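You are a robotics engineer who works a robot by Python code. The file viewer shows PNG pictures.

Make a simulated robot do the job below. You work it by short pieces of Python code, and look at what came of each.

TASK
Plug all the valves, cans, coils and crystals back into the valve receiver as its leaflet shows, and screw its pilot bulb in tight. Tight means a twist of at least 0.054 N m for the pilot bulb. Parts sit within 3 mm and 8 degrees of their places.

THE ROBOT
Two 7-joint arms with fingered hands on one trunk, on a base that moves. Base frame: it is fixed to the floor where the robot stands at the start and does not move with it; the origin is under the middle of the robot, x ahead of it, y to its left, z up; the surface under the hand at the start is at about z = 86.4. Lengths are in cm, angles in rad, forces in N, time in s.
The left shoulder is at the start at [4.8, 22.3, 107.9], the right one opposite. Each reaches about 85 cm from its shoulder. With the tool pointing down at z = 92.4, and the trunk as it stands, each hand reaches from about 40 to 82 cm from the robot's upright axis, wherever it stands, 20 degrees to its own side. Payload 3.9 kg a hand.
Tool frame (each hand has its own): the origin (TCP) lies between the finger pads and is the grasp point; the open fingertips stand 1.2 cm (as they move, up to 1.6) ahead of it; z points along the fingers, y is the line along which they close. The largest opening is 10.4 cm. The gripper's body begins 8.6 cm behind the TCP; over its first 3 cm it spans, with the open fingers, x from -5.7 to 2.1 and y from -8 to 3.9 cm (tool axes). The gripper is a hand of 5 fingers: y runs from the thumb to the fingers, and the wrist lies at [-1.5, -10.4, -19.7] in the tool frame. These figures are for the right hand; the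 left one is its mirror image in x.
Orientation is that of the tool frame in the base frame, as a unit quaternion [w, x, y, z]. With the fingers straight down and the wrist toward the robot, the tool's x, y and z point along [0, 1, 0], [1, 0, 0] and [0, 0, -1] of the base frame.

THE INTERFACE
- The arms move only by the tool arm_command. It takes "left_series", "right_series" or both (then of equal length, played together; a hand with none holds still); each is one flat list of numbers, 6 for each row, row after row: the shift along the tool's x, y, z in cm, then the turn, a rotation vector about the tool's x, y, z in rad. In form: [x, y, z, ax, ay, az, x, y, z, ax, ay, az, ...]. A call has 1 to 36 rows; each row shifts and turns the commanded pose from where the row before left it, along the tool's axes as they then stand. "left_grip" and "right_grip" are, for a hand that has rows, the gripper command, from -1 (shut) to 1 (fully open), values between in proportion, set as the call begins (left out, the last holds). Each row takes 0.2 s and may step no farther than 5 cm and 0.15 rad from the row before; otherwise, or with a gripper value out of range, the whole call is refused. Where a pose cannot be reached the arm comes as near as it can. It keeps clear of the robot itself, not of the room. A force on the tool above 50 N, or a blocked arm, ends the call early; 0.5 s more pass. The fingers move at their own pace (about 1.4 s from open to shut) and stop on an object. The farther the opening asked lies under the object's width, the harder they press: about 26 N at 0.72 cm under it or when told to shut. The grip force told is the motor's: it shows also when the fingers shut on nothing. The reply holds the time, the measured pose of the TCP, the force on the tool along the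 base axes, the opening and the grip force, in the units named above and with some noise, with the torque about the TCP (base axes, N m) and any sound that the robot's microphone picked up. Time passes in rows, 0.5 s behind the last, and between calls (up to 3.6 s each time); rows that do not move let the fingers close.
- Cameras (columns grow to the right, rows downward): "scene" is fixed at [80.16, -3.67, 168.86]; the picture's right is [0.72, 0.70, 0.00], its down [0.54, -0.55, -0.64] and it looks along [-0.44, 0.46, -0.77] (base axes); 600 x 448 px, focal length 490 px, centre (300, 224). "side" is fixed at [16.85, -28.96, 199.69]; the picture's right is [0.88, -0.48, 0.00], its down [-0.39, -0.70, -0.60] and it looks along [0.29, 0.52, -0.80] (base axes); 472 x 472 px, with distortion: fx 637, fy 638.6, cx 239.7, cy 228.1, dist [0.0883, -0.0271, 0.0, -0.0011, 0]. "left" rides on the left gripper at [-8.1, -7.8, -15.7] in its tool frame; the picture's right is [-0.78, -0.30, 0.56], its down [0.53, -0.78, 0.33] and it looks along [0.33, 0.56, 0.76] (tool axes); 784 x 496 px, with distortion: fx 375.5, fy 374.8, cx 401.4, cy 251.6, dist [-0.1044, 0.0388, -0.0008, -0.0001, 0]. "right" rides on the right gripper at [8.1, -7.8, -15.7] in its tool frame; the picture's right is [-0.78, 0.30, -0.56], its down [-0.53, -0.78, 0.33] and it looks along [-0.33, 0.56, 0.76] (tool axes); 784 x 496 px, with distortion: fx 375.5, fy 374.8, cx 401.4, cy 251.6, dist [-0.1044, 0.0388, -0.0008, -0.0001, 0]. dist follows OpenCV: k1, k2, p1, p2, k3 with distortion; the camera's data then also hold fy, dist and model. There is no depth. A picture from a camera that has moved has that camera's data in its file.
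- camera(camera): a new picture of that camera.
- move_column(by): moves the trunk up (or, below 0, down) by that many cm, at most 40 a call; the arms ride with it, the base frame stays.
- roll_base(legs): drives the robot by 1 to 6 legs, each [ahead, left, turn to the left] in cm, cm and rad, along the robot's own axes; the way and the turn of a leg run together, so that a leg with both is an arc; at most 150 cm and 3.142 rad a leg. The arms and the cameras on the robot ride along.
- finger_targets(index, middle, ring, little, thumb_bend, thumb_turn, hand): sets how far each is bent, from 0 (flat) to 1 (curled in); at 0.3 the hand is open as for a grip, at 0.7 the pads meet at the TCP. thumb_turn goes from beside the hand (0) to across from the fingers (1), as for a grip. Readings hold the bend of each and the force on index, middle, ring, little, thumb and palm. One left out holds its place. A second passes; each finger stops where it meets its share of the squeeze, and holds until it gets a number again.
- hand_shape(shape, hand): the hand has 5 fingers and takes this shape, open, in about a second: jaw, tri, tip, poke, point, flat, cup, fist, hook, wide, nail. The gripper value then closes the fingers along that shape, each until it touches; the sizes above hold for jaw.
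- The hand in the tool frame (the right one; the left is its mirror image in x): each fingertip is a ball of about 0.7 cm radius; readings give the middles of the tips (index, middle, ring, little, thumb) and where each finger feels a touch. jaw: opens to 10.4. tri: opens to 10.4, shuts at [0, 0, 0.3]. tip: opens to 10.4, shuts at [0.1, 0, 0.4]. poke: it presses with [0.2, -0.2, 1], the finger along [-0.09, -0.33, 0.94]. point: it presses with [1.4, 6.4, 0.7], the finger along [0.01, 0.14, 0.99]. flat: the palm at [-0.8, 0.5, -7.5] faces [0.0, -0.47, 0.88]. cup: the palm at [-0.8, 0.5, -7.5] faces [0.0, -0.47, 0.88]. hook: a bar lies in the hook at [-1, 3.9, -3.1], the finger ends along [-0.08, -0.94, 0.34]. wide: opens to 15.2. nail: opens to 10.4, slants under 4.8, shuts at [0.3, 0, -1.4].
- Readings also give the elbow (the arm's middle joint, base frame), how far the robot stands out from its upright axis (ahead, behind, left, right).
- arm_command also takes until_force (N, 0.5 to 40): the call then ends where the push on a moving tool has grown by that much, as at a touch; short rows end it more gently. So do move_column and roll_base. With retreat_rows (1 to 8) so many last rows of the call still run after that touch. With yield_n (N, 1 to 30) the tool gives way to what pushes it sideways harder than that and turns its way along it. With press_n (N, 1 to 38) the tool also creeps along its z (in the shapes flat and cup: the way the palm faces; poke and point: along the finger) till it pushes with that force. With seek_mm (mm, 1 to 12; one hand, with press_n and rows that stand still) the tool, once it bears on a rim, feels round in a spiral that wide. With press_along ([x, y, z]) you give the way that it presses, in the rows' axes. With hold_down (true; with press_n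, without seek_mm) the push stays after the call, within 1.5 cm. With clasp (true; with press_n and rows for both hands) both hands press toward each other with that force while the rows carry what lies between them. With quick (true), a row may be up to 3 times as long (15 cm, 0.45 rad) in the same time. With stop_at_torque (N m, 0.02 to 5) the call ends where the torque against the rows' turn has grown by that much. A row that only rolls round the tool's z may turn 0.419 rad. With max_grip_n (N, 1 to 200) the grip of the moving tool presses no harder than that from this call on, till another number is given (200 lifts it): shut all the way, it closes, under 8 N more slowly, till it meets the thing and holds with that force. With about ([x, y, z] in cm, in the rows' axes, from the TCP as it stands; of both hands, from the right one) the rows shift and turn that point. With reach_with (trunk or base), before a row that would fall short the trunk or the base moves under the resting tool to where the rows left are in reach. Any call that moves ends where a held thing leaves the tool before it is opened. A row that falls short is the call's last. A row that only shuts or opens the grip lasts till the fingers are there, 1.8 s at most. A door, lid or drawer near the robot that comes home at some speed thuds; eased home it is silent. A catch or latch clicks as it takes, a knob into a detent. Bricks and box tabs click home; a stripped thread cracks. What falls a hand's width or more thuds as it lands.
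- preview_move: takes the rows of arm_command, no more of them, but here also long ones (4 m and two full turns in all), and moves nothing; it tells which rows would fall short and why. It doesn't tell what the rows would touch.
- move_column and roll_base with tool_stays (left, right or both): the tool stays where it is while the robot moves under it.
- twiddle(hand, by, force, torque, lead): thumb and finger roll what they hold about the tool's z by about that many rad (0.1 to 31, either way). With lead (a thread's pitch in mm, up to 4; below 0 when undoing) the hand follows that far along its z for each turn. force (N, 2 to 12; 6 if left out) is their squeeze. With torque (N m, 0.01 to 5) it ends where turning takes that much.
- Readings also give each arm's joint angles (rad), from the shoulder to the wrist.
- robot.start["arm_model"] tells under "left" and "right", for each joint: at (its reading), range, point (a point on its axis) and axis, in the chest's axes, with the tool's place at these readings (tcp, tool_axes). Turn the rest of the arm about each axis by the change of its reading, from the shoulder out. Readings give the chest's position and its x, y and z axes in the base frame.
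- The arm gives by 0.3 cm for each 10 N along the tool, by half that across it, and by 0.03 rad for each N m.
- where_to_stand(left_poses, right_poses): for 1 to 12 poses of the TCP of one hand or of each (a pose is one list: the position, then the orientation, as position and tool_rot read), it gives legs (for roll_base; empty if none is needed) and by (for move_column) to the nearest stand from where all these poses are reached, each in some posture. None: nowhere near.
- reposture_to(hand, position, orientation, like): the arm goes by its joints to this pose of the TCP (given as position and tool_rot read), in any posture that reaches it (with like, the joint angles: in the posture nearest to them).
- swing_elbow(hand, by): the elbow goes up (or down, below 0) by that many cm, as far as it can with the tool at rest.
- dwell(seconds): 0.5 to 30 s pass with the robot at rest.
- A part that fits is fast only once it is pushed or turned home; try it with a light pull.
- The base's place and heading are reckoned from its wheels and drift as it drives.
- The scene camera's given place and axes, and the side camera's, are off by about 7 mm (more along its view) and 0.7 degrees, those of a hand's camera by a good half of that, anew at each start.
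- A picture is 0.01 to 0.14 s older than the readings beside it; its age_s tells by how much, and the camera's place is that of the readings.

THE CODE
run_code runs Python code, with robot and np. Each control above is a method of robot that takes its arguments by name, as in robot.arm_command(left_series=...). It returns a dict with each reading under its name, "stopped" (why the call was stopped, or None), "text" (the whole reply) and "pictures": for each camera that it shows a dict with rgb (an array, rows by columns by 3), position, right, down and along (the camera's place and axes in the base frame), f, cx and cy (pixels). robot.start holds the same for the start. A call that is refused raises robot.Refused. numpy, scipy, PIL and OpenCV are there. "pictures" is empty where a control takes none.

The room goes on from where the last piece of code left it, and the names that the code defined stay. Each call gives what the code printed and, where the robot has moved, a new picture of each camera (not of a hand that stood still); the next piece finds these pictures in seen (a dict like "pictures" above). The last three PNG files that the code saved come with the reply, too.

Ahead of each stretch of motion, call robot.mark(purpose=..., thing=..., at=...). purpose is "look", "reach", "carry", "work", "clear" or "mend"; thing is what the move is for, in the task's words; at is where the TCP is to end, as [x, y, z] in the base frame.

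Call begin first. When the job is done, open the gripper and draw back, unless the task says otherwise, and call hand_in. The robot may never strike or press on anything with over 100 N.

Request:
begin()

```text
The code runs in /workdir/runs/start0.
clock: 0.0
left_position: [36.18, 47.46, 112.18]
left_tool_rot: [0.001, 0.707, 0.707, -0.001]
left_wrist_force: [-0.3, 0.2, 0.4]
left_moment: [0.01, 0.01, -0.01]
left_finger_gap: 10.39
left_grasp_force: 0.1
left_shape: jaw
left_bend: [0.3, 0.3, 0.3, 0.3, 0.3, 0.97]
left_finger forces: [0.1, 0.1, 0.0, 0.0, 0.0, 0.0]
left_fingertips: [[-0.6, 5.81, 0.2], [1.04, 5.84, 0.41], [2.83, 6.01, -0.03], [4.29, 5.71, -1.89], [0.0, -5.84, 0.19]]
left_joint angles: [0.803, 1.669, 0.108, 1.833, 1.7, -1.674, 0.271]
left_elbow: [4.23, 54.96, 111.99]
right_position: [43.3, 4.39, 111.87]
right_tool_rot: [0.0, 0.707, 0.707, -0.002]
right_wrist_force: [0.8, 0.1, 0.2]
right_moment: [0.02, -0.02, -0.01]
right_finger_gap: 10.34
right_grasp_force: 0.0
right_shape: jaw
right_bend: [0.3, 0.3, 0.3, 0.3, 0.3, 0.97]
right_finger forces: [0.0, 0.0, 0.0, 0.0, 0.0, 0.0]
right_fingertips: [[0.62, 5.89, 0.28], [-1.12, 5.9, 0.39], [-2.9, 5.91, -0.06], [-4.32, 5.7, -1.94], [0.0, -5.94, 0.19]]
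right_joint angles: [2.274, 0.204, -1.419, 1.703, -1.625, 1.714, -1.651]
right_elbow: [31.69, -27.09, 125.8]
trunk travel left (down, up): [-20.0, 19.1]
robot x, y, heading: [-0.14, 0.1, 0.004]
stands out: [51.0, 41.5, 61.4, 32.4]
chest position: [0.85, 0.18, 108.33]
chest axes: [[0.9913, -0.0003, -0.1319], [0.0, 1.0, -0.0023], [0.1319, 0.0022, 0.9913]]
at 0 s; pictures: scene, right, left, side
```

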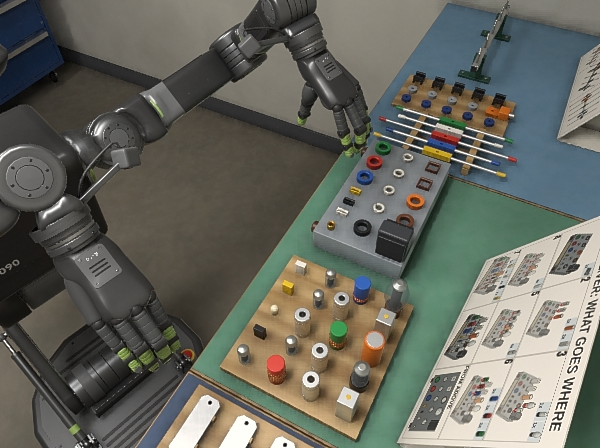

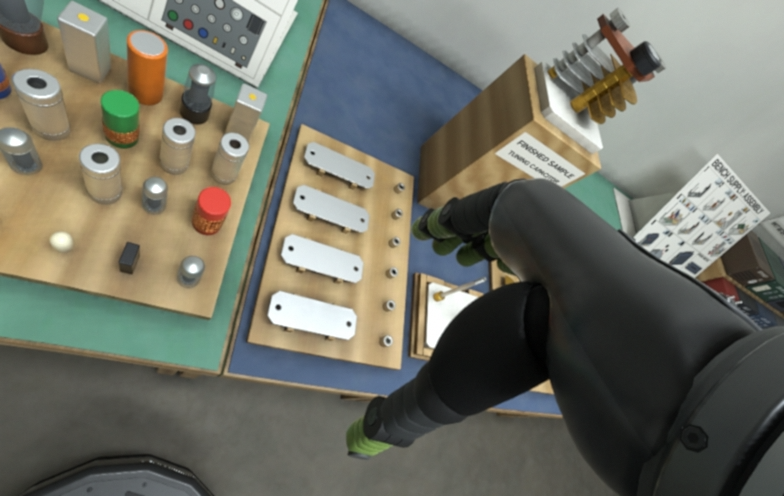

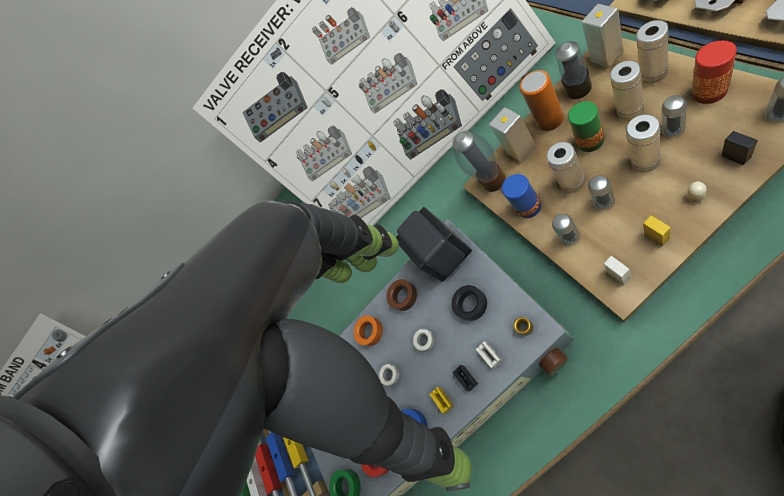

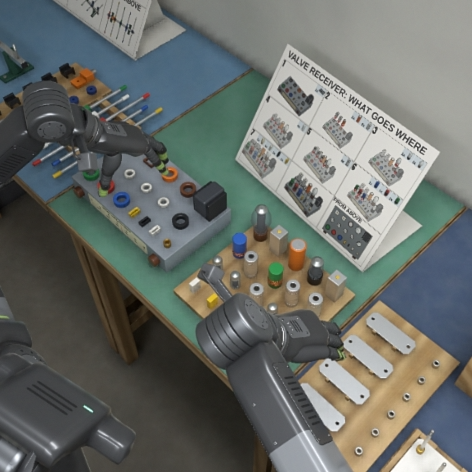

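```python
import cv2, numpy as np
from PIL import Image
P=robot.start['pictures']
for k,v in P.items():
    print(k,{a:(b if a!='rgb' else b.shape) for a,b in v.items()})
def save(img,name,box=None,s=1):
    if box is not None:
        img=img[box[1]:box[3],box[0]:box[2]]
    if s!=1: img=cv2.resize(img,None,fx=s,fy=s,interpolation=cv2.INTER_CUBIC)
    Image.fromarray(img).save(name)
save(P['side']['rgb'],'a.png',(225,35,450,280),5)
save(P['scene']['rgb'],'b.png',(390,210,600,448),5)
save(P['left']['rgb'],'c.png',(180,0,570,240),3.5)
print(robot.start.keys())
print(robot.start['arm_model'])
```

```text
scene {'position': array([ 80.16,  -3.67, 168.86]), 'right': array([0.7188, 0.6952, 0.    ]), 'down': array([ 0.5364, -0.5545, -0.6363]), 'along': array([-0.4424,  0.4573, -0.7715]), 'f': 489.5, 'cx': 300.0, 'cy': 224.0, 'age_s': 0.069, 'rgb': (448, 600, 3)}
right {'position': array([ 35.75,  12.54, 127.56]), 'right': array([ 0.2967, -0.7758,  0.5569]), 'down': array([-0.7769, -0.5352, -0.3316]), 'along': array([ 0.5553, -0.3343, -0.7615]), 'f': 375.5, 'cx': 401.4, 'cy': 251.6, 'fy': 374.8, 'dist': array([-1.044e-01,  3.880e-02, -8.000e-04, -1.000e-04,  0.000e+00]), 'model': 'radial', 'age_s': 0.044, 'rgb': (496, 784, 3)}
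left {'position': array([ 28.56,  39.52, 128.07]), 'right': array([-0.296 , -0.7773, -0.5552]), 'down': array([-0.7775,  0.5337, -0.3327]), 'along': array([ 0.5549,  0.3331, -0.7623]), 'f': 375.5, 'cx': 401.4, 'cy': 251.6, 'fy': 374.8, 'dist': array([-1.044e-01,  3.880e-02, -8.000e-04, -1.000e-04,  0.000e+00]), 'model': 'radial', 'age_s': 0.038, 'rgb': (496, 784, 3)}
side {'position': array([ 16.85, -28.96, 199.69]), 'right': array([ 0.8754, -0.4833,  0.    ]), 'down': array([-0.3869, -0.7008, -0.5993]), 'along': array([ 0.2897,  0.5247, -0.8005]), 'f': 637.0, 'cx': 239.7, 'cy': 228.1, 'fy': 638.6, 'dist': array([ 0.0883, -0.0271,  0.    , -0.0011,  0.    ]), 'model': 'radial', 'age_s': 0.07, 'rgb': (472, 472, 3)}
dict_keys(['stopped', 'text', 'clock', 'left_position', 'left_tool_rot', 'left_wrist_force', 'left_moment', 'left_finger_gap', 'left_grasp_force', 'left_shape', 'left_bend', 'left_finger forces', 'left_fingertips', 'left_joint angles', 'left_elbow', 'right_position', 'right_tool_rot', 'right_wrist_force', 'right_moment', 'right_finger_gap', 'right_grasp_force', 'right_shape', 'right_bend', 'right_finger forces', 'right_fingertips', 'right_joint angles', 'right_elbow', 'trunk travel left (down, up)', 'robot x, y, heading', 'stands out', 'chest position', 'chest axes', 'pictures', 'arm_model'])
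{'left': {'at': [0.80268, 1.66941, 0.10821, 1.83207, 1.70013, -1.67377, 0.2714], 'range': [[-1.15192, 2.96706], [-0.40143, 2.56563], [-2.56563, 2.56563], [0.03491, 2.51327], [-2.86234, 2.86234], [-2.00713, 2.00713], [-3.00197, 3.00197]], 'point': [[3.92, 15.11, 0.09], [3.92, 22.06, 0.1], [3.22, 31.84, 0.8], [2.81, 54.63, 4.0], [8.9, 53.95, 11.75], [21.45, 48.42, 27.07], [25.31, 48.43, 23.15]], 'axis': [[0.0003, -1.0, -0.0022], [0.6943, -0.0014, 0.7197], [0.0711, -0.995, -0.0706], [0.7869, 0.0995, -0.609], [-0.6105, 0.2689, -0.745], [-0.1904, -0.9629, -0.1914], [-0.7019, -0.0028, 0.7122]], 'slides': [False, False, False, False, False, False, False], 'tcp': [34.41, 46.99, 8.89], 'tool_axes': [[-0.0005, 1.0, 0.0034], [0.9913, 0.0, 0.1319], [0.1319, 0.0035, -0.9913]]}, 'right': {'at': [2.27329, 0.20473, -1.4193, 1.70362, -1.62525, 1.71391, -1.65178], 'range': [[-1.15192, 2.96706], [-0.40143, 2.56563], [-2.56563, 2.56563], [0.03491, 2.51327], [-2.86234, 2.86234], [-2.00713, 2.00713], [-3.00197, 3.00197]], 'point': [[3.93, -15.6, 0.02], [3.93, -22.55, 0.0], [11.27, -24.56, 6.22], [28.51, -27.31, 21.23], [29.58, -17.92, 24.11], [28.67, 2.35, 27.42], [32.53, 2.37, 23.5]], 'axis': [[0.0003, -1.0, -0.0022], [0.6467, 0.0019, -0.7628], [0.7469, -0.2045, 0.6327], [-0.6626, -0.1496, 0.7339], [-0.044, 0.9859, 0.1613], [-0.7105, 0.0826, -0.6988], [0.7014, 0.0032, -0.7127]], 'slides': [False, False, False, False, False, False, False], 'tcp': [41.62, 3.93, 9.25], 'tool_axes': [[-0.001, 1.0, 0.0035], [0.9914, 0.0005, 0.1312], [0.1312, 0.0036, -0.9913]]}}
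at 0 s; pictures: a.png, b.png, c.png
```

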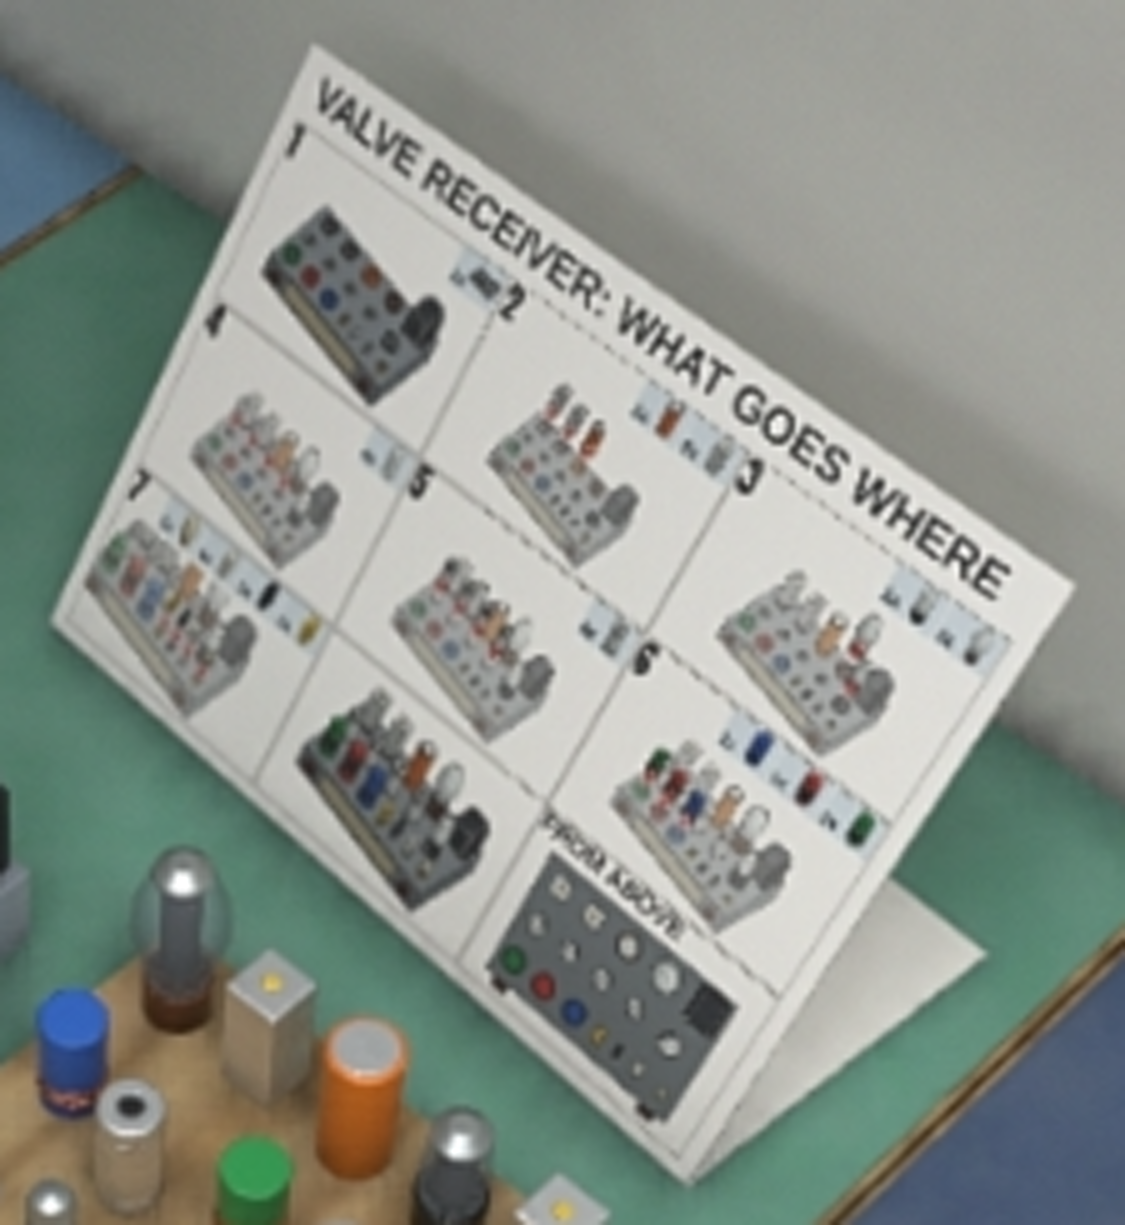

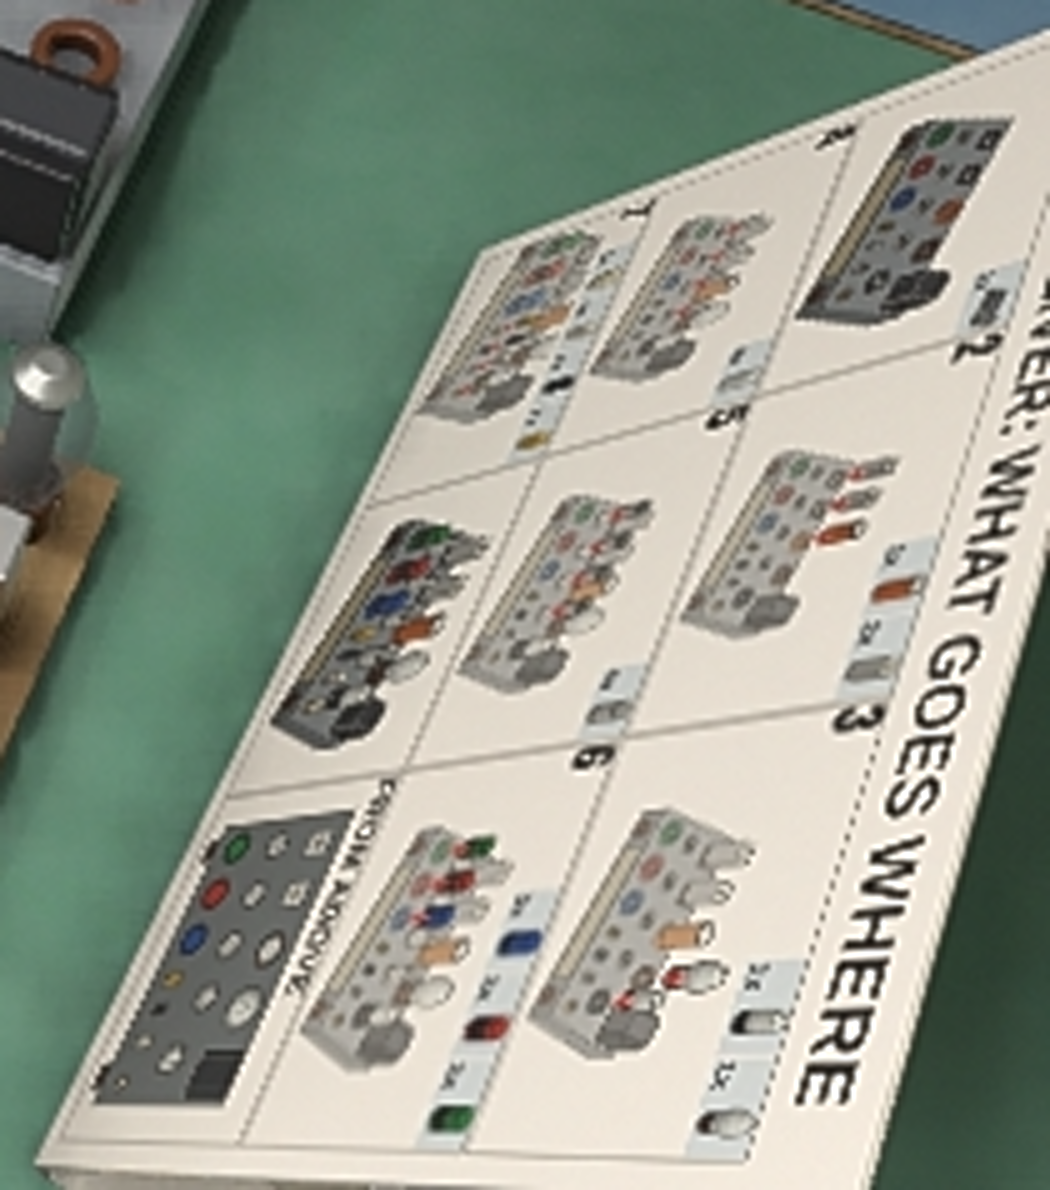

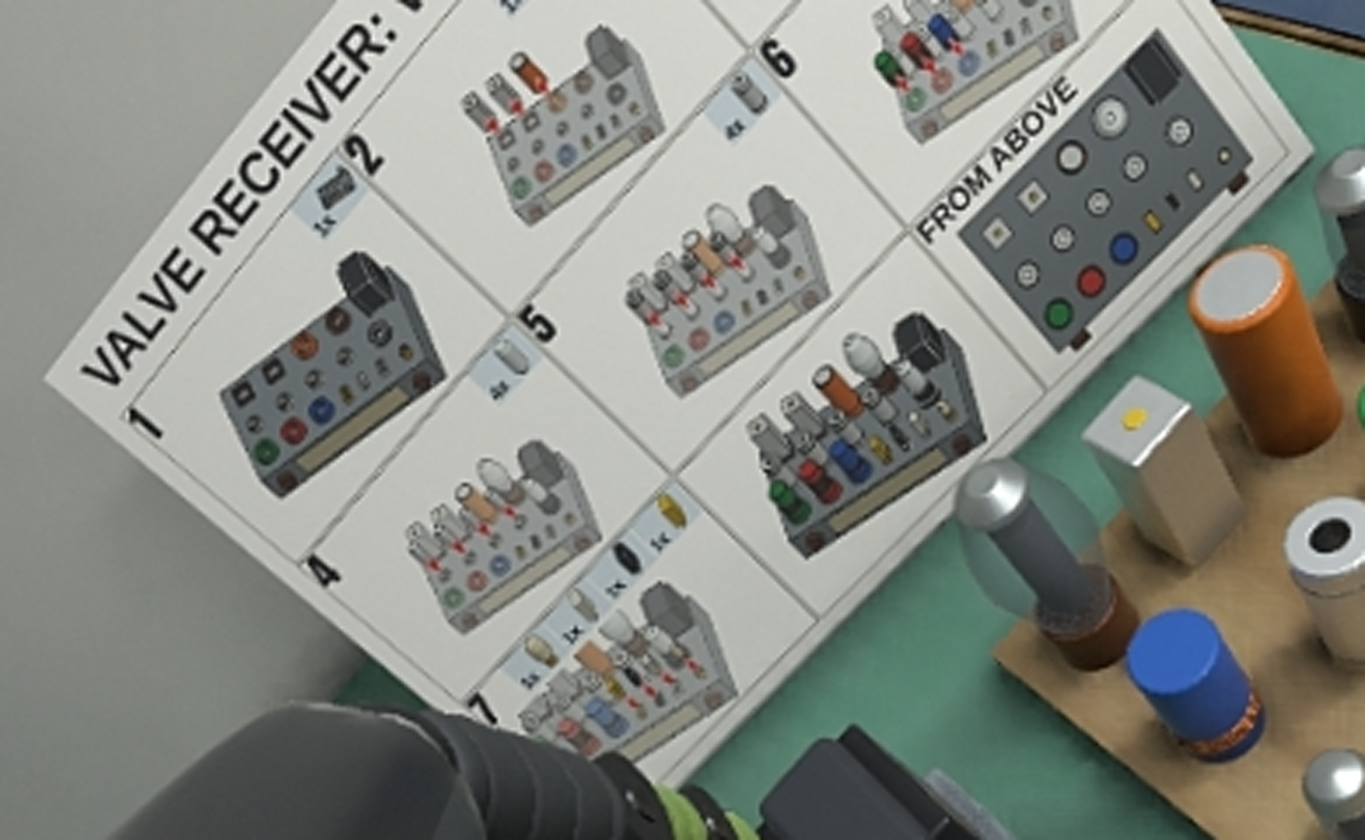

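```python
def avg(cam,n=6):
    ims=[]
    for i in range(n):
        r=robot.camera(camera=cam)
        p=r['pictures'][cam]
        ims.append(p['rgb'].astype(np.float32))
    q=dict(p); q['rgb']=np.clip(np.mean(ims,0)+.5,0,255).astype(np.uint8)
    return q
S0={c:avg(c) for c in ['scene','side','left','right']}
r=robot.camera(camera='side'); print(r['text'])
save(S0['scene']['rgb'],'a.png',(210,240,425,448),6)
save(S0['scene']['rgb'],'b.png',(300,130,460,290),7)
save(S0['left']['rgb'],'c.png',(440,0,784,330),4)
```

```text
taken
at 0 s; pictures: a.png, b.png, c.png
```

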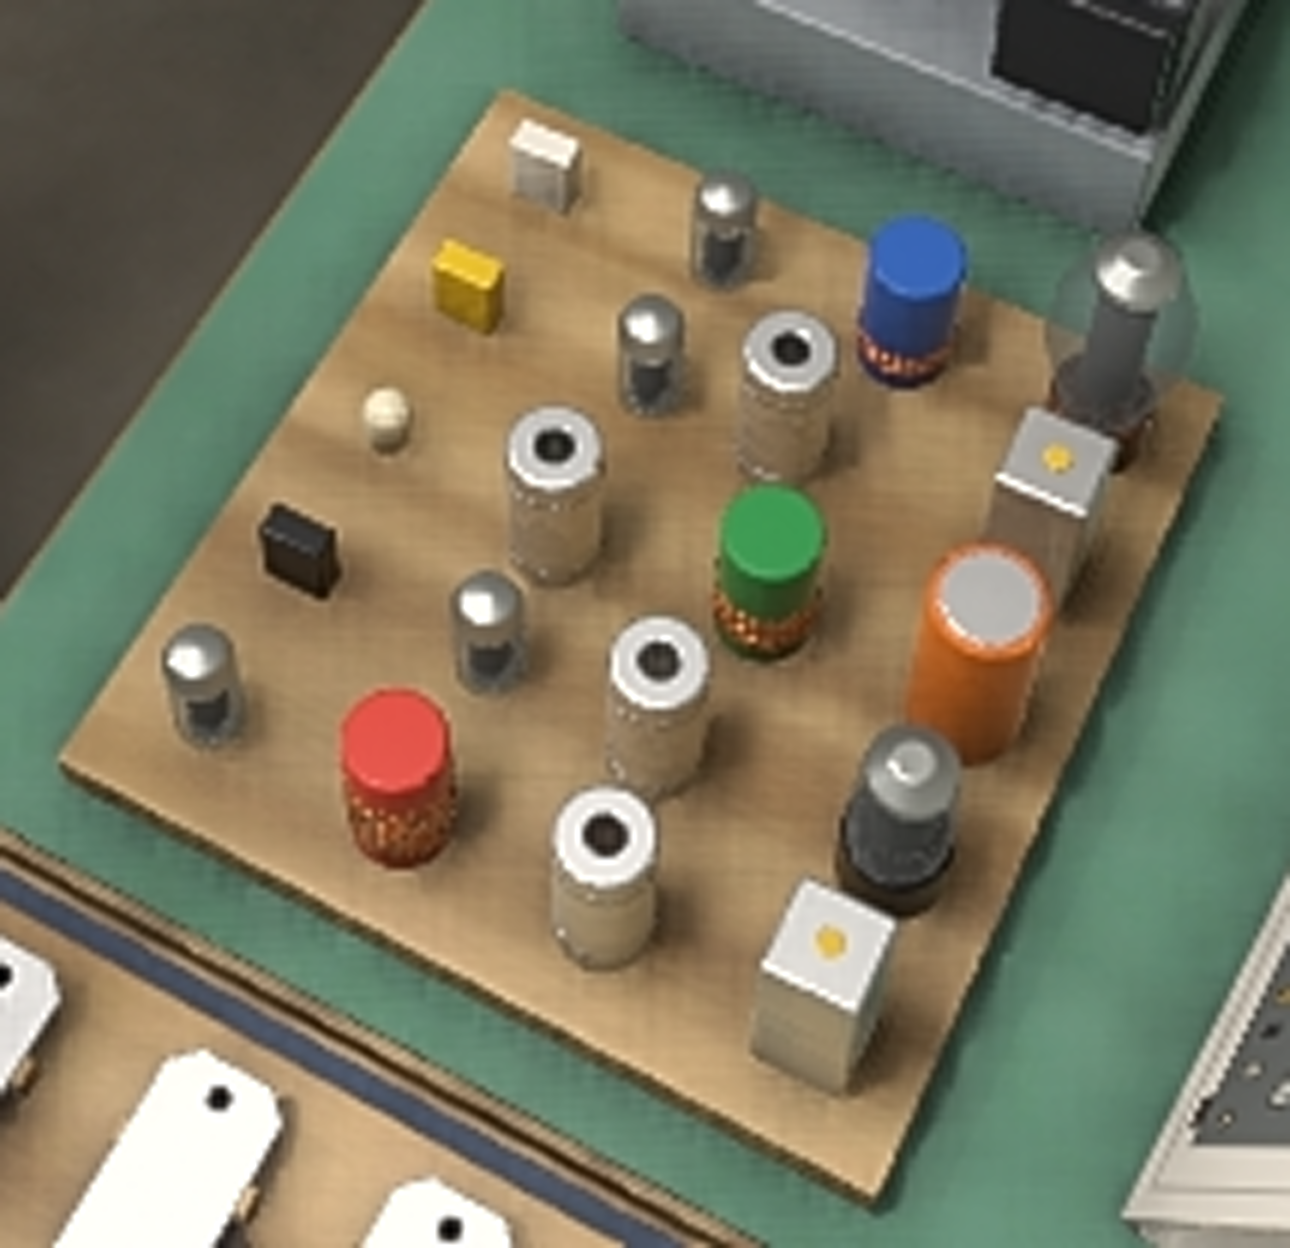

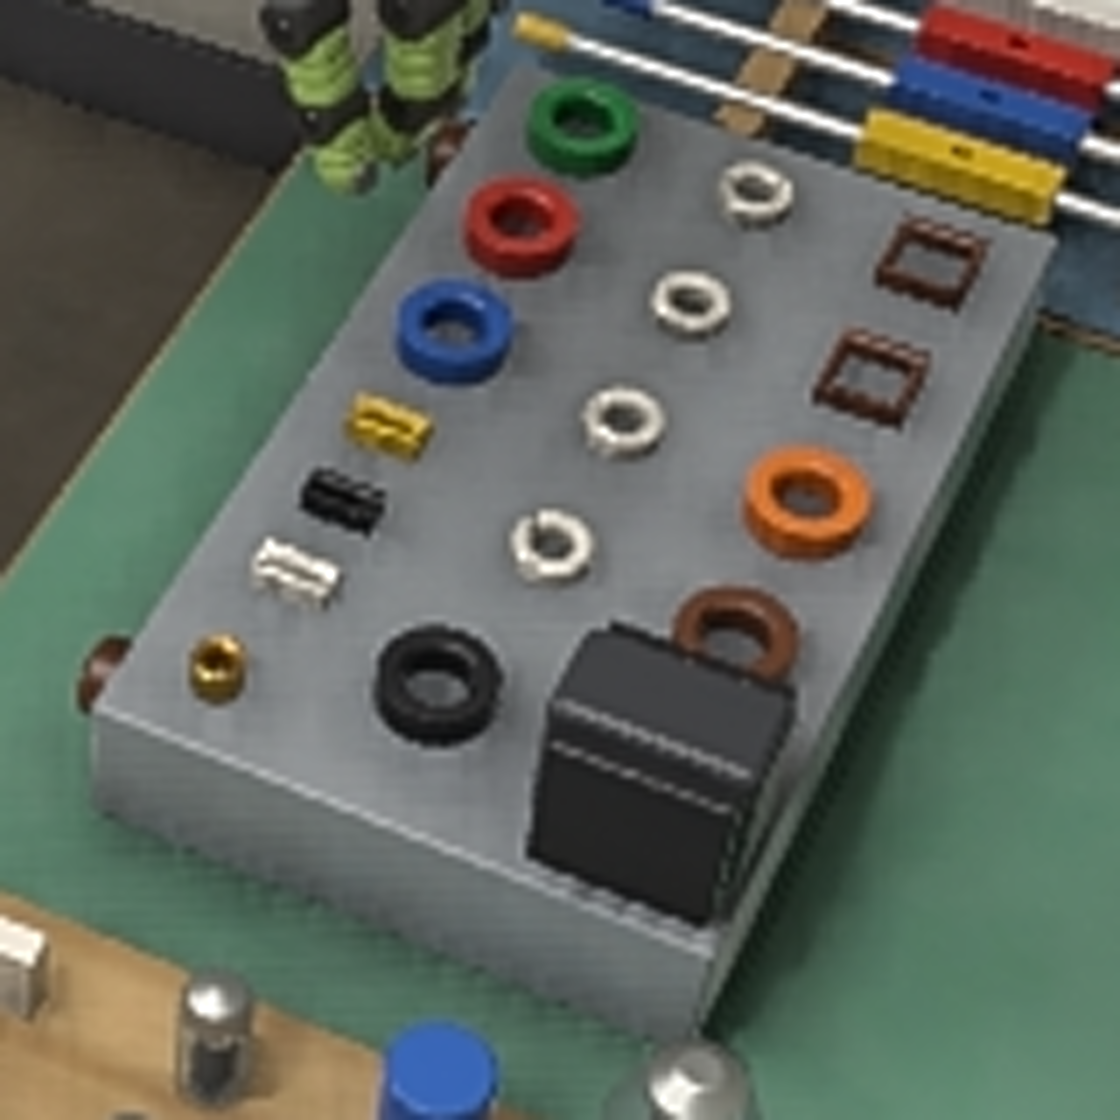

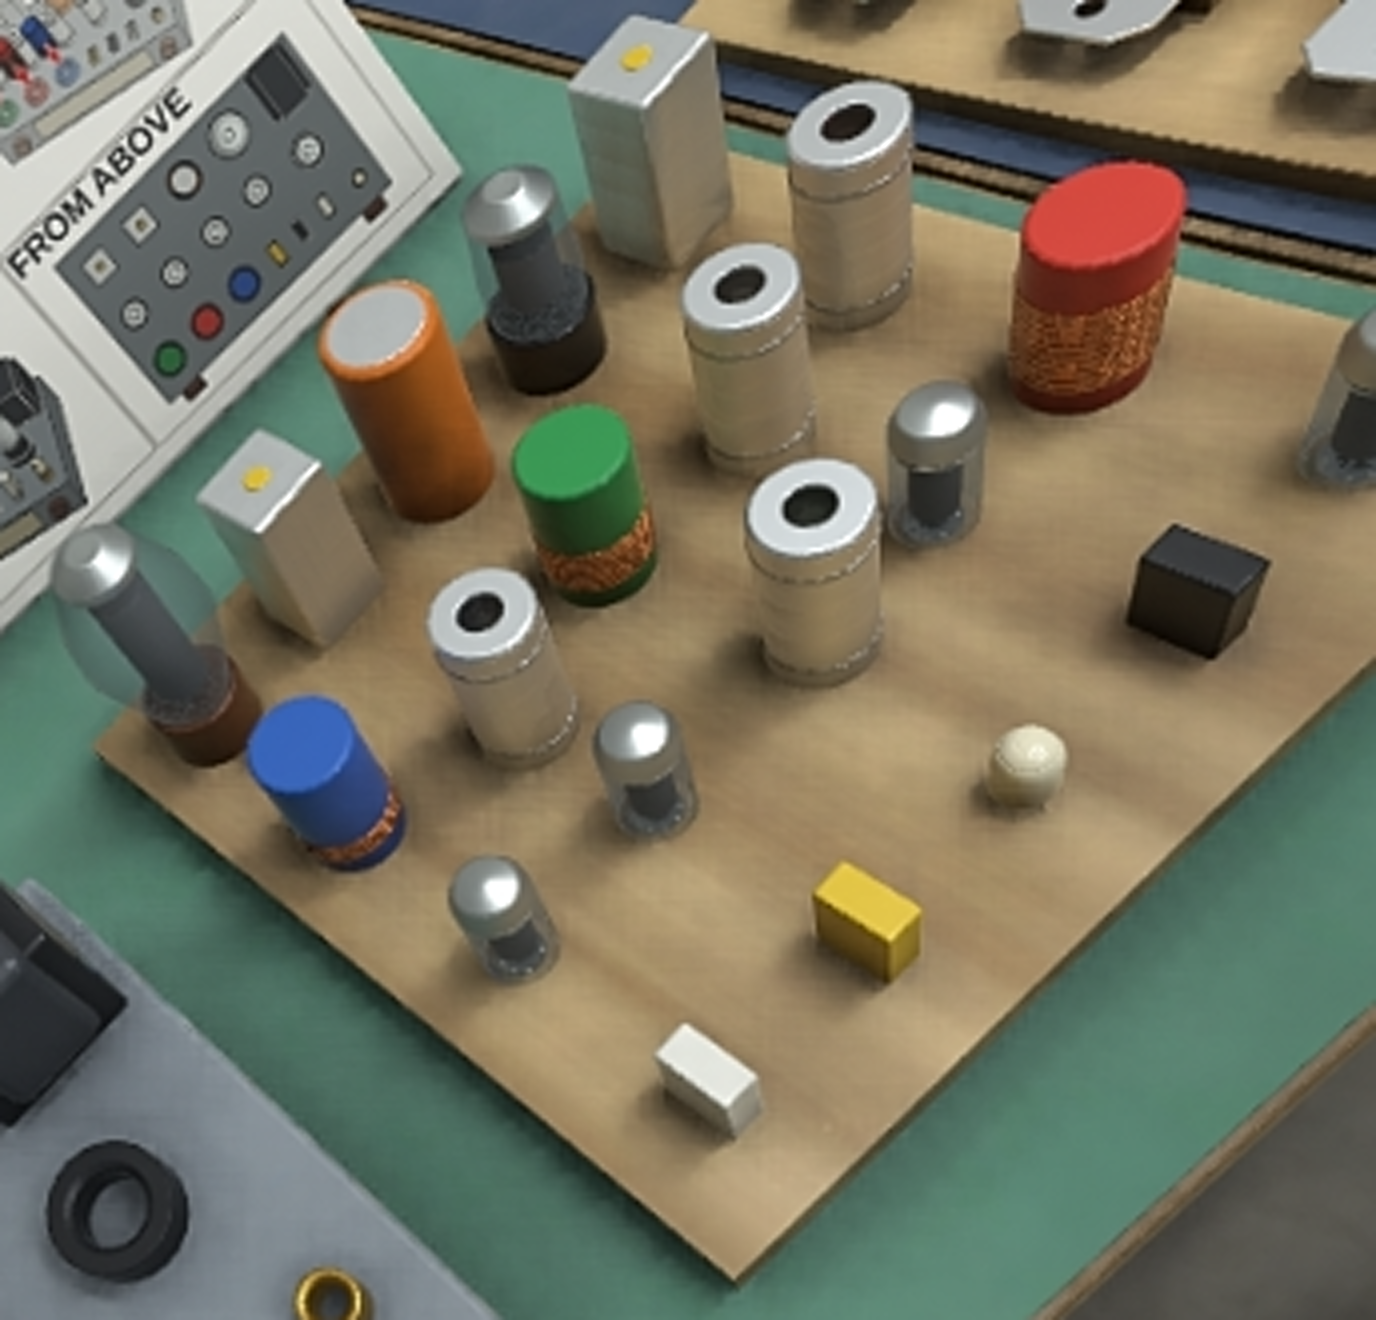

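```python
save(S0['right']['rgb'],'a.png',(0,0,300,330),4)
save(S0['left']['rgb'],'b.png',(320,200,600,496),4.5)
save(S0['side']['rgb'],'c.png',(60,140,370,340),4.5)
```

```text
at 0 s; pictures: a.png, b.png, c.png
```

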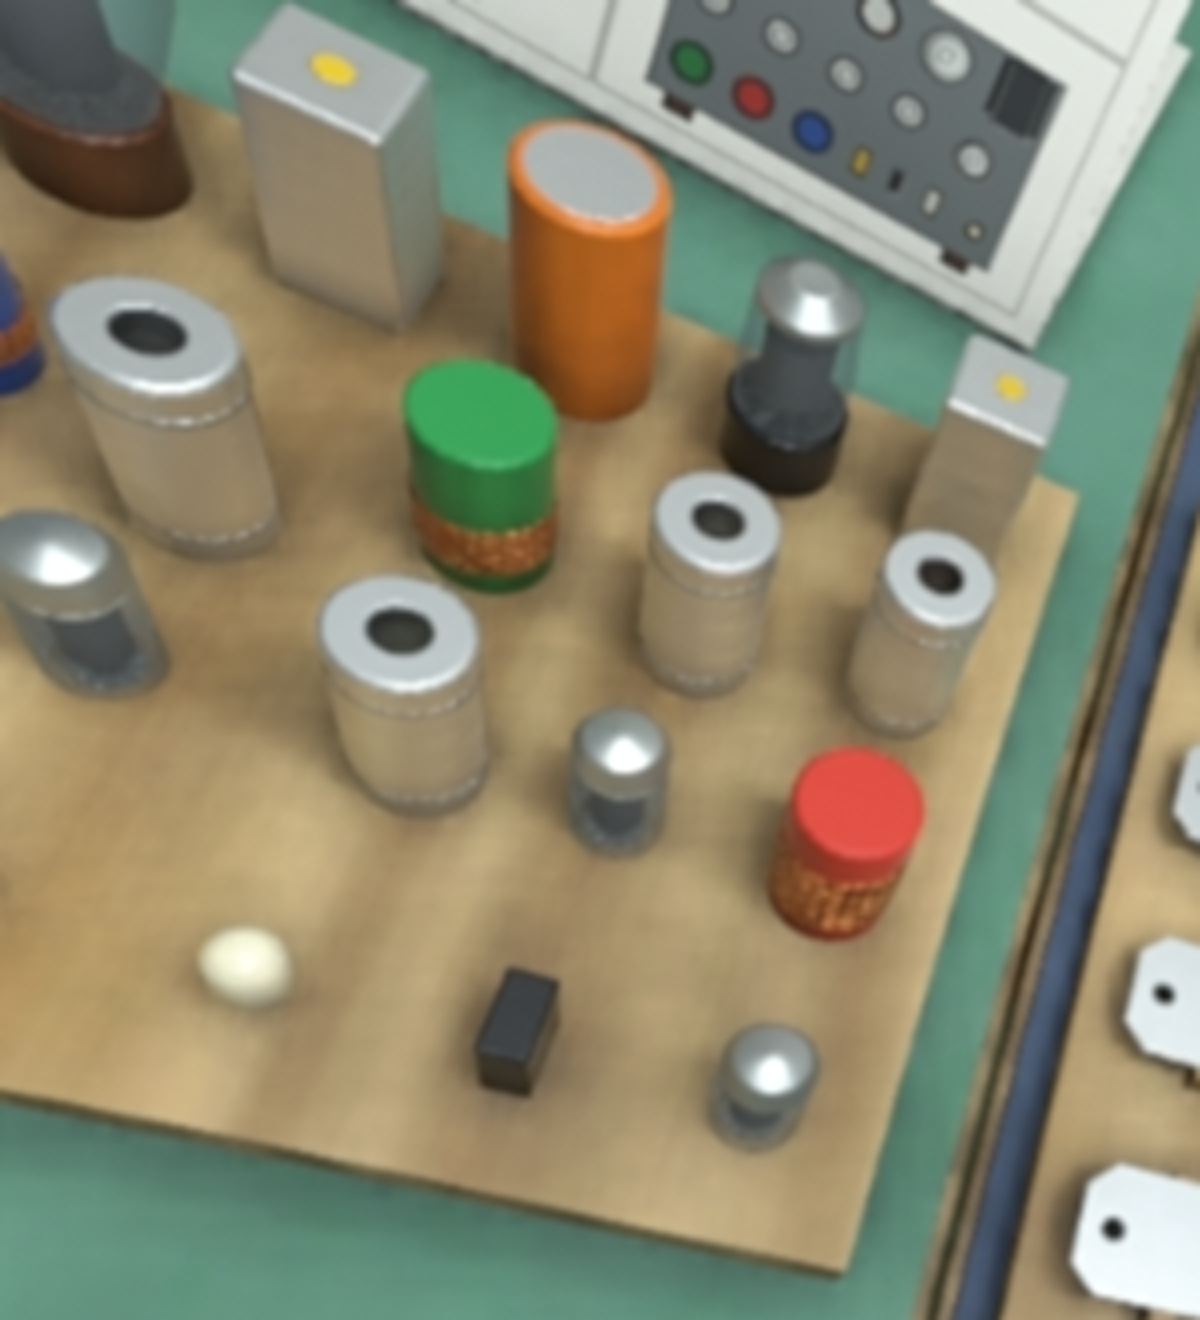

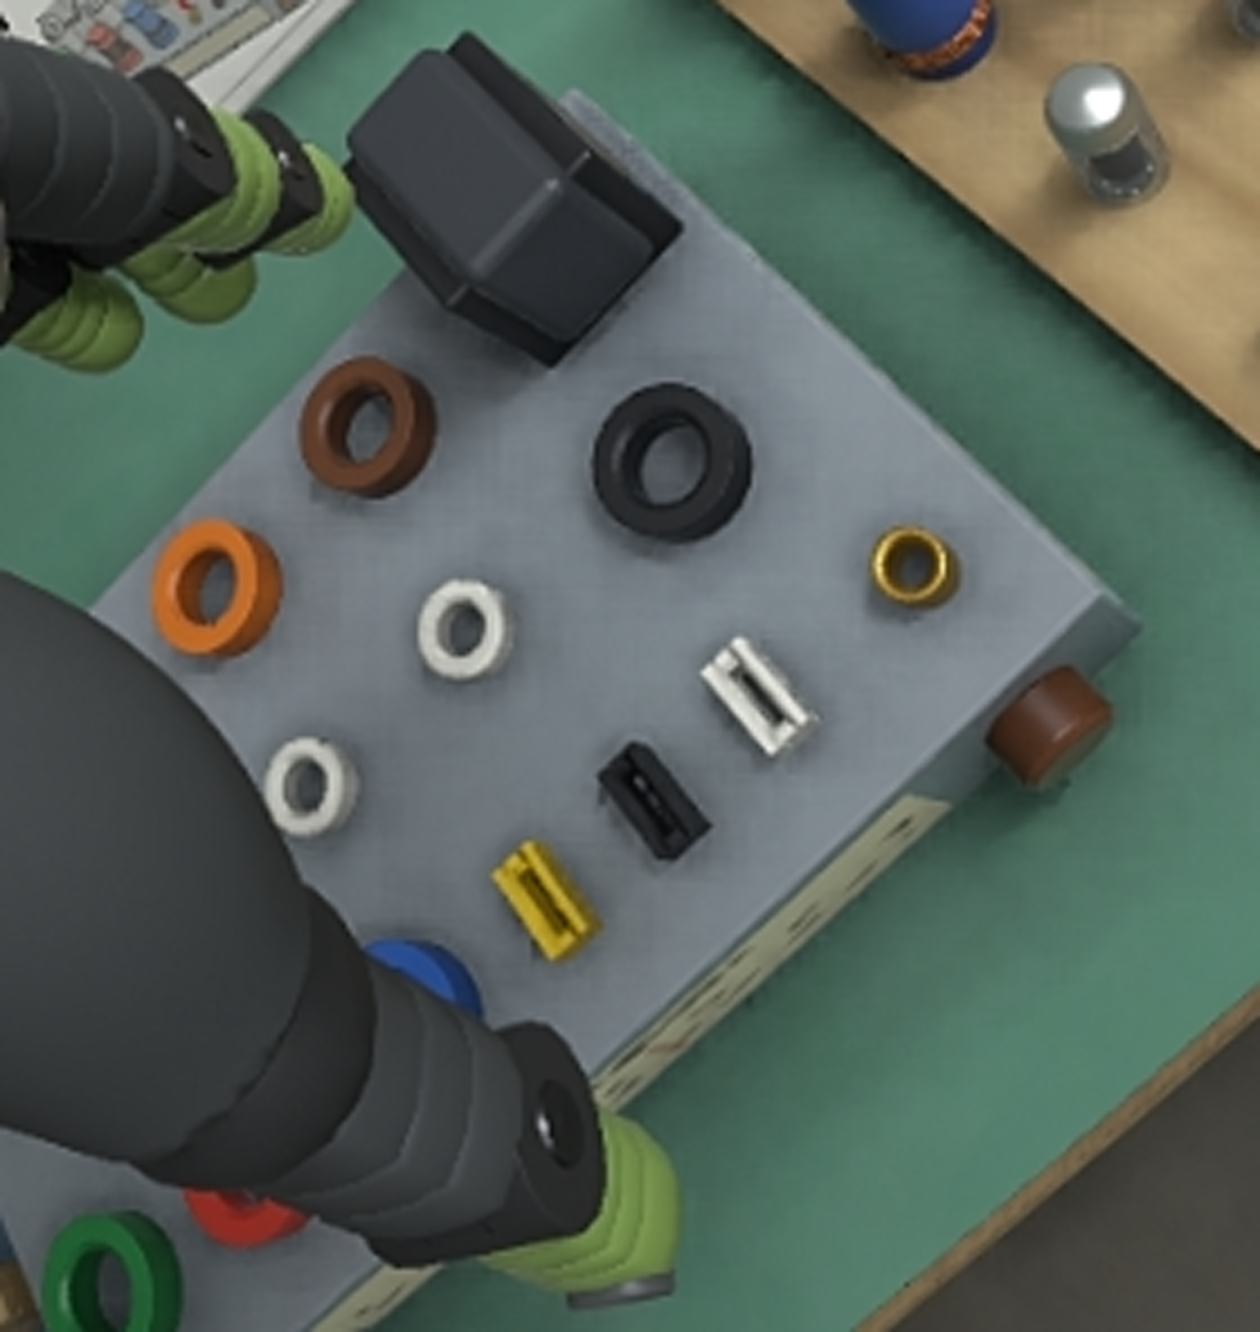

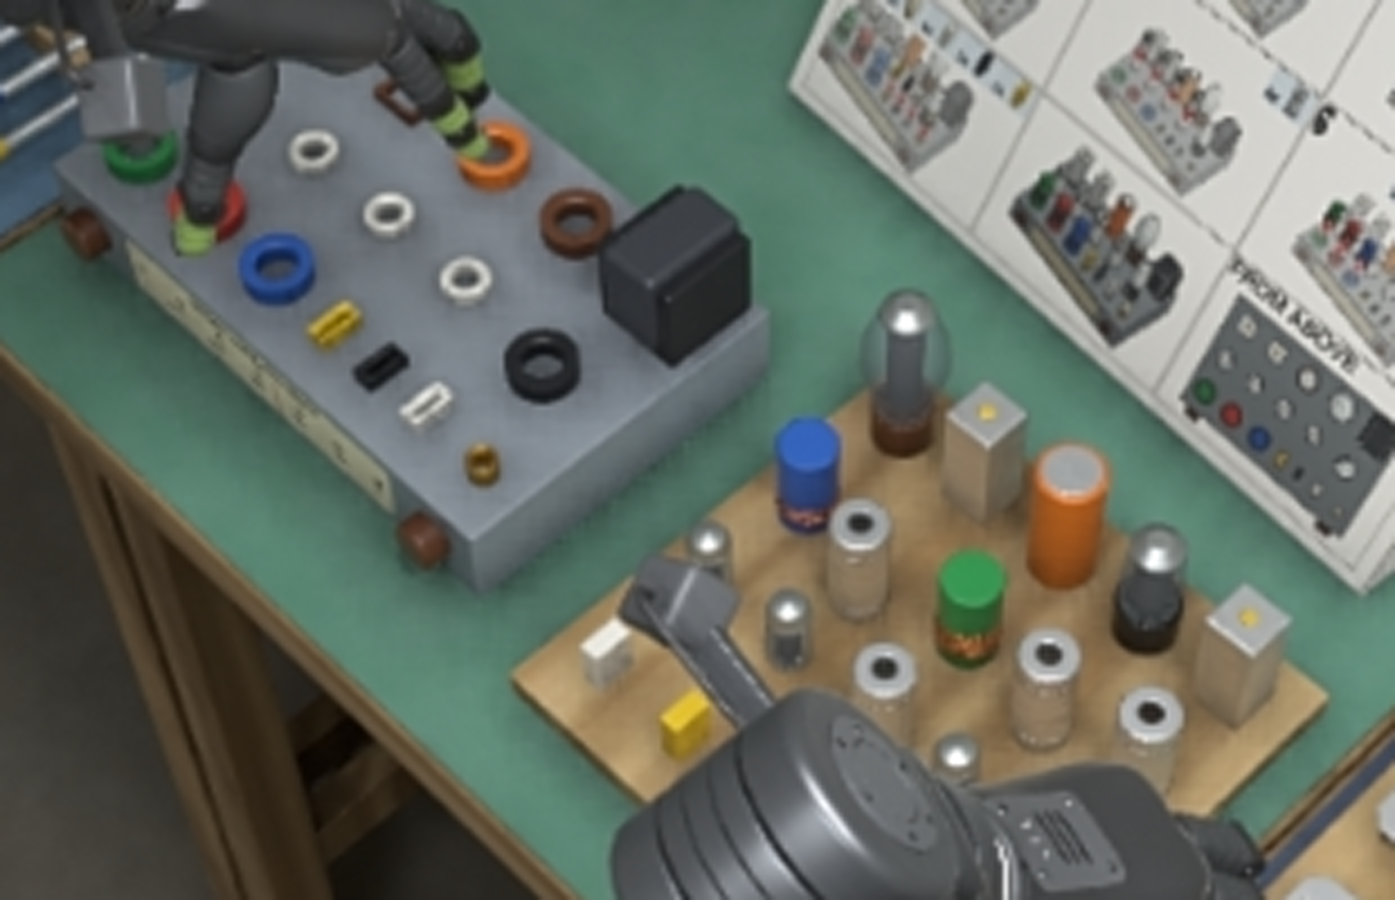

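```python
from scipy.spatial.transform import Rotation as Rot
from scipy.optimize import least_squares
np.set_printoptions(precision=2,suppress=True,linewidth=160)
def camRt(p):
    R=np.array([p['right'],p['down'],p['along']],float).T
    U,_,Vt=np.linalg.svd(R); return U@Vt,np.array(p['position'],float)
def intr(p):
    return p['f'],p.get('fy',p['f']),p['cx'],p['cy'],np.array(p.get('dist',np.zeros(5)))
def proj_c(Xc,K):
    fx,fy,cx,cy,d=K
    x=Xc[...,0]/Xc[...,2]; y=Xc[...,1]/Xc[...,2]; r2=x*x+y*y
    k=1+d[0]*r2+d[1]*r2**2+d[4]*r2**3
    xd=x*k+2*d[2]*x*y+d[3]*(r2+2*x*x); yd=y*k+d[2]*(r2+2*y*y)+2*d[3]*x*y
    return np.stack([fx*xd+cx,fy*yd+cy],-1)
def unproj_c(uv,K):
    fx,fy,cx,cy,d=K
    uv=np.asarray(uv,float)
    xd=(uv[...,0]-cx)/fx; yd=(uv[...,1]-cy)/fy; x=xd.copy(); y=yd.copy()
    for i in range(30):
        r2=x*x+y*y; k=1+d[0]*r2+d[1]*r2**2+d[4]*r2**3
        x=(xd-2*d[2]*x*y-d[3]*(r2+2*x*x))/k; y=(yd-d[2]*(r2+2*y*y)-2*d[3]*x*y)/k
    return np.stack([x,y,np.ones_like(x)],-1)
def conv(d,x0,y0,s): return {k:np.array([x0+(v[0]+.5)/s-.5,y0+(v[1]+.5)/s-.5]) for k,v in d.items()}
O={}
O['scene']=conv(dict(shA=(789,350),shB=(553,445),shC=(657,661),shD=(604,834),if1=(1057,457),if2=(829,941),ora=(989,598),grn=(771,533),blu=(917,258),red=(396,741),bNL=(507,91),bFL=(1223,398),bFR=(876,1198),bNR=(60,762),xw=(545,143),xy=(468,262),xb=(298,528),bulb=(386,414)),210,240,6)
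O['scene'].update(conv(dict(Sgrn=(582,118),Sred=(521,217),Sblu=(455,322),Sw1=(756,189),Sw2=(691,298),Sw3=(624,417),Sw4=(552,541),Sora=(808,492),Sbrn=(737,637),Sblk=(438,675),Sbulb=(218,660),Sxy=(390,420),Sxb=(343,494),Sxw=(297,566),Sq1=(932,257),Sq2=(872,371),cNR=(93,708),cFR=(712,950),cFL=(1056,238),cNL=(524,65)),300,130,7))
O['left']=conv(dict(shA=(480,612),shB=(811,506),shC=(738,285),shD=(847,122),if1=(257,478),if2=(636,58),ora=(378,326),grn=(572,452),blu=(302,745),red=(1103,214),bFL=(95,750),bNL=(737,1281),xw=(707,1073),xy=(867,902),xb=(1204,561),bulb=(1027,765)),440,0,4)
O['left'].update(conv(dict(Sbrn=(360,424),Sora=(208,587),Sblk=(666,459),Sw4=(461,629),Sw3=(305,787),Sbulb=(910,565),Sxw=(755,697),Sxb=(650,801),Sxy=(541,901),cNR=(1103,590),cFR=(572,92)),320,200,4.5))
O['right']=conv(dict(shA=(147,331),shB=(399,631),shC=(718,520),shD=(940,576),if1=(333,69),if2=(1010,387),ora=(590,174),grn=(480,414),red=(857,803),bFR=(1077,491),bNR=(843,1271),xb=(517,1015),bulb=(246,965)),0,0,4)
O['side']=conv(dict(shA=(860,523),shB=(884,668),shC=(1049,654),shD=(1150,712),if1=(987,411),if2=(1248,617),ora=(1072,470),grn=(971,577),blu=(807,444),bNL=(512,678),bFR=(1328,695),xw=(605,640),xy=(685,711),Sw2=(313,149),Sw3=(388,212),Sw4=(465,277),Sblu=(276,262),Sblk=(542,359),Sbrn=(576,217),Sora=(495,150),Sbulb=(482,459),Sxy=(334,321),Sxb=(381,362),Sxw=(427,402),cNR=(470,540),cFR=(768,312),cNL=(56,163)),60,140,4.5)
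cams=list(O)
names=sorted({k for c in O for k in O[c] if sum(k in O[d] for d in O)>=2})
def tri(rays):
    A=np.zeros((3,3));b=np.zeros(3)
    for o,d in rays:
        d=d/np.linalg.norm(d);M=np.eye(3)-np.outer(d,d);A+=M;b+=M@o
    return np.linalg.solve(A,b)
X0=np.array([tri([(camRt(S0[c])[1],camRt(S0[c])[0]@unproj_c(O[c][n],intr(S0[c]))) for c in cams if n in O[c]]) for n in names])
def res(x):
    out=[];X=x[24:].reshape(-1,3)
    for i,c in enumerate(cams):
        R,t=camRt(S0[c]);e=x[6*i:6*i+6]
        R2=R@Rot.from_rotvec(e[:3]).as_matrix();t2=t+R@e[3:]
        for j,n in enumerate(names):
            if n in O[c]: out+=list((proj_c((X[j]-t2)@R2,intr(S0[c]))-O[c][n])/0.35)
        k=1 if c in('scene','side') else .55
        out+=list(e[:3]/(0.007*k))+list(e[3:]/(0.4*k))
    return np.array(out)
sol=least_squares(res,np.r_[np.zeros(24),X0.ravel()],loss='soft_l1')
print(np.sqrt(np.mean(sol.fun**2)))
for i,c in enumerate(cams): print(c,np.degrees(sol.x[6*i:6*i+3]),sol.x[6*i+3:6*i+6])
W=dict(zip(names,sol.x[24:].reshape(-1,3)))
for n,x in zip(names,X0): print(n,W[n],x)
CE={c:sol.x[6*i:6*i+6].copy() for i,c in enumerate(cams)}
```

```text
0.5521895624294668
scene [ 0.05 -0.3  -0.07] [-0.07 -0.18  0.32]
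left [ 0.05 -0.13  0.03] [ 0.08 -0.69  0.57]
right [-0.15 -0.1  -0.  ] [-0.08  0.03 -0.19]
side [ 0.03 -0.23 -0.45] [-0.11 -0.03 -0.91]
Sblk [45.02 49.79 92.46] [45.37 50.48 91.25]
Sblu [36.21 61.29 92.44] [37.05 61.16 92.5 ]
Sbrn [50.31 57.02 92.4 ] [50.8  57.92 91.07]
Sbulb [40.11 45.88 92.4 ] [40.32 46.42 91.34]
Sora [48.51 62.93 92.5 ] [49.   63.97 91.19]
Sw2 [40.7  67.62 92.06] [41.57 67.43 92.15]
Sw3 [42.39 62.01 92.08] [42.71 63.06 90.75]
Sw4 [44.01 56.4  92.13] [44.35 57.3  90.81]
Sxb [38.28 53.49 92.11] [38.5  54.26 90.95]
Sxw [39.24 50.27 92.18] [39.46 50.95 91.05]
Sxy [37.34 56.82 92.16] [37.54 57.68 90.97]
bFL [62.15 45.07 87.21] [62.53 45.65 86.02]
bFR [69.85 19.05 87.27] [70.38 19.04 86.82]
bNL [37.36 37.82 86.97] [37.5  38.16 86.12]
bNR [44.97 11.76 86.91] [45.35 11.78 86.58]
blu [53.73 39.35 92.63] [54.15 39.68 91.63]
bulb [44.3  25.75 88.6 ] [44.34 25.83 87.86]
cFR [56.17 48.21 91.28] [56.72 48.76 90.13]
cNL [29.22 73.65 91.11] [30.2  73.42 91.3 ]
cNR [38.07 42.81 91.19] [38.21 43.25 90.21]
grn [56.65 29.31 92.68] [57.07 29.4  91.99]
if1 [61.4  36.13 94.04] [61.92 36.33 93.32]
if2 [65.8  21.08 94.01] [66.2  21.01 93.52]
ora [62.84 31.1  94.62] [63.34 31.19 93.97]
red [53.41 17.47 92.64] [53.63 17.4  92.08]
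shA [53.4  33.81 93.56] [53.81 33.97 92.79]
shB [50.61 26.63 93.52] [50.91 26.67 92.91]
shC [57.33 23.86 93.51] [57.67 23.84 92.97]
shD [59.62 19.27 93.55] [59.94 19.19 93.08]
xb [45.78 20.71 90.05] [45.85 20.71 89.42]
xw [41.28 35.83 89.92] [41.48 36.09 89.09]
xy [42.84 30.75 90.1 ] [43.   30.91 89.35]
at 0 s; pictures: none, as the robot has not moved
```

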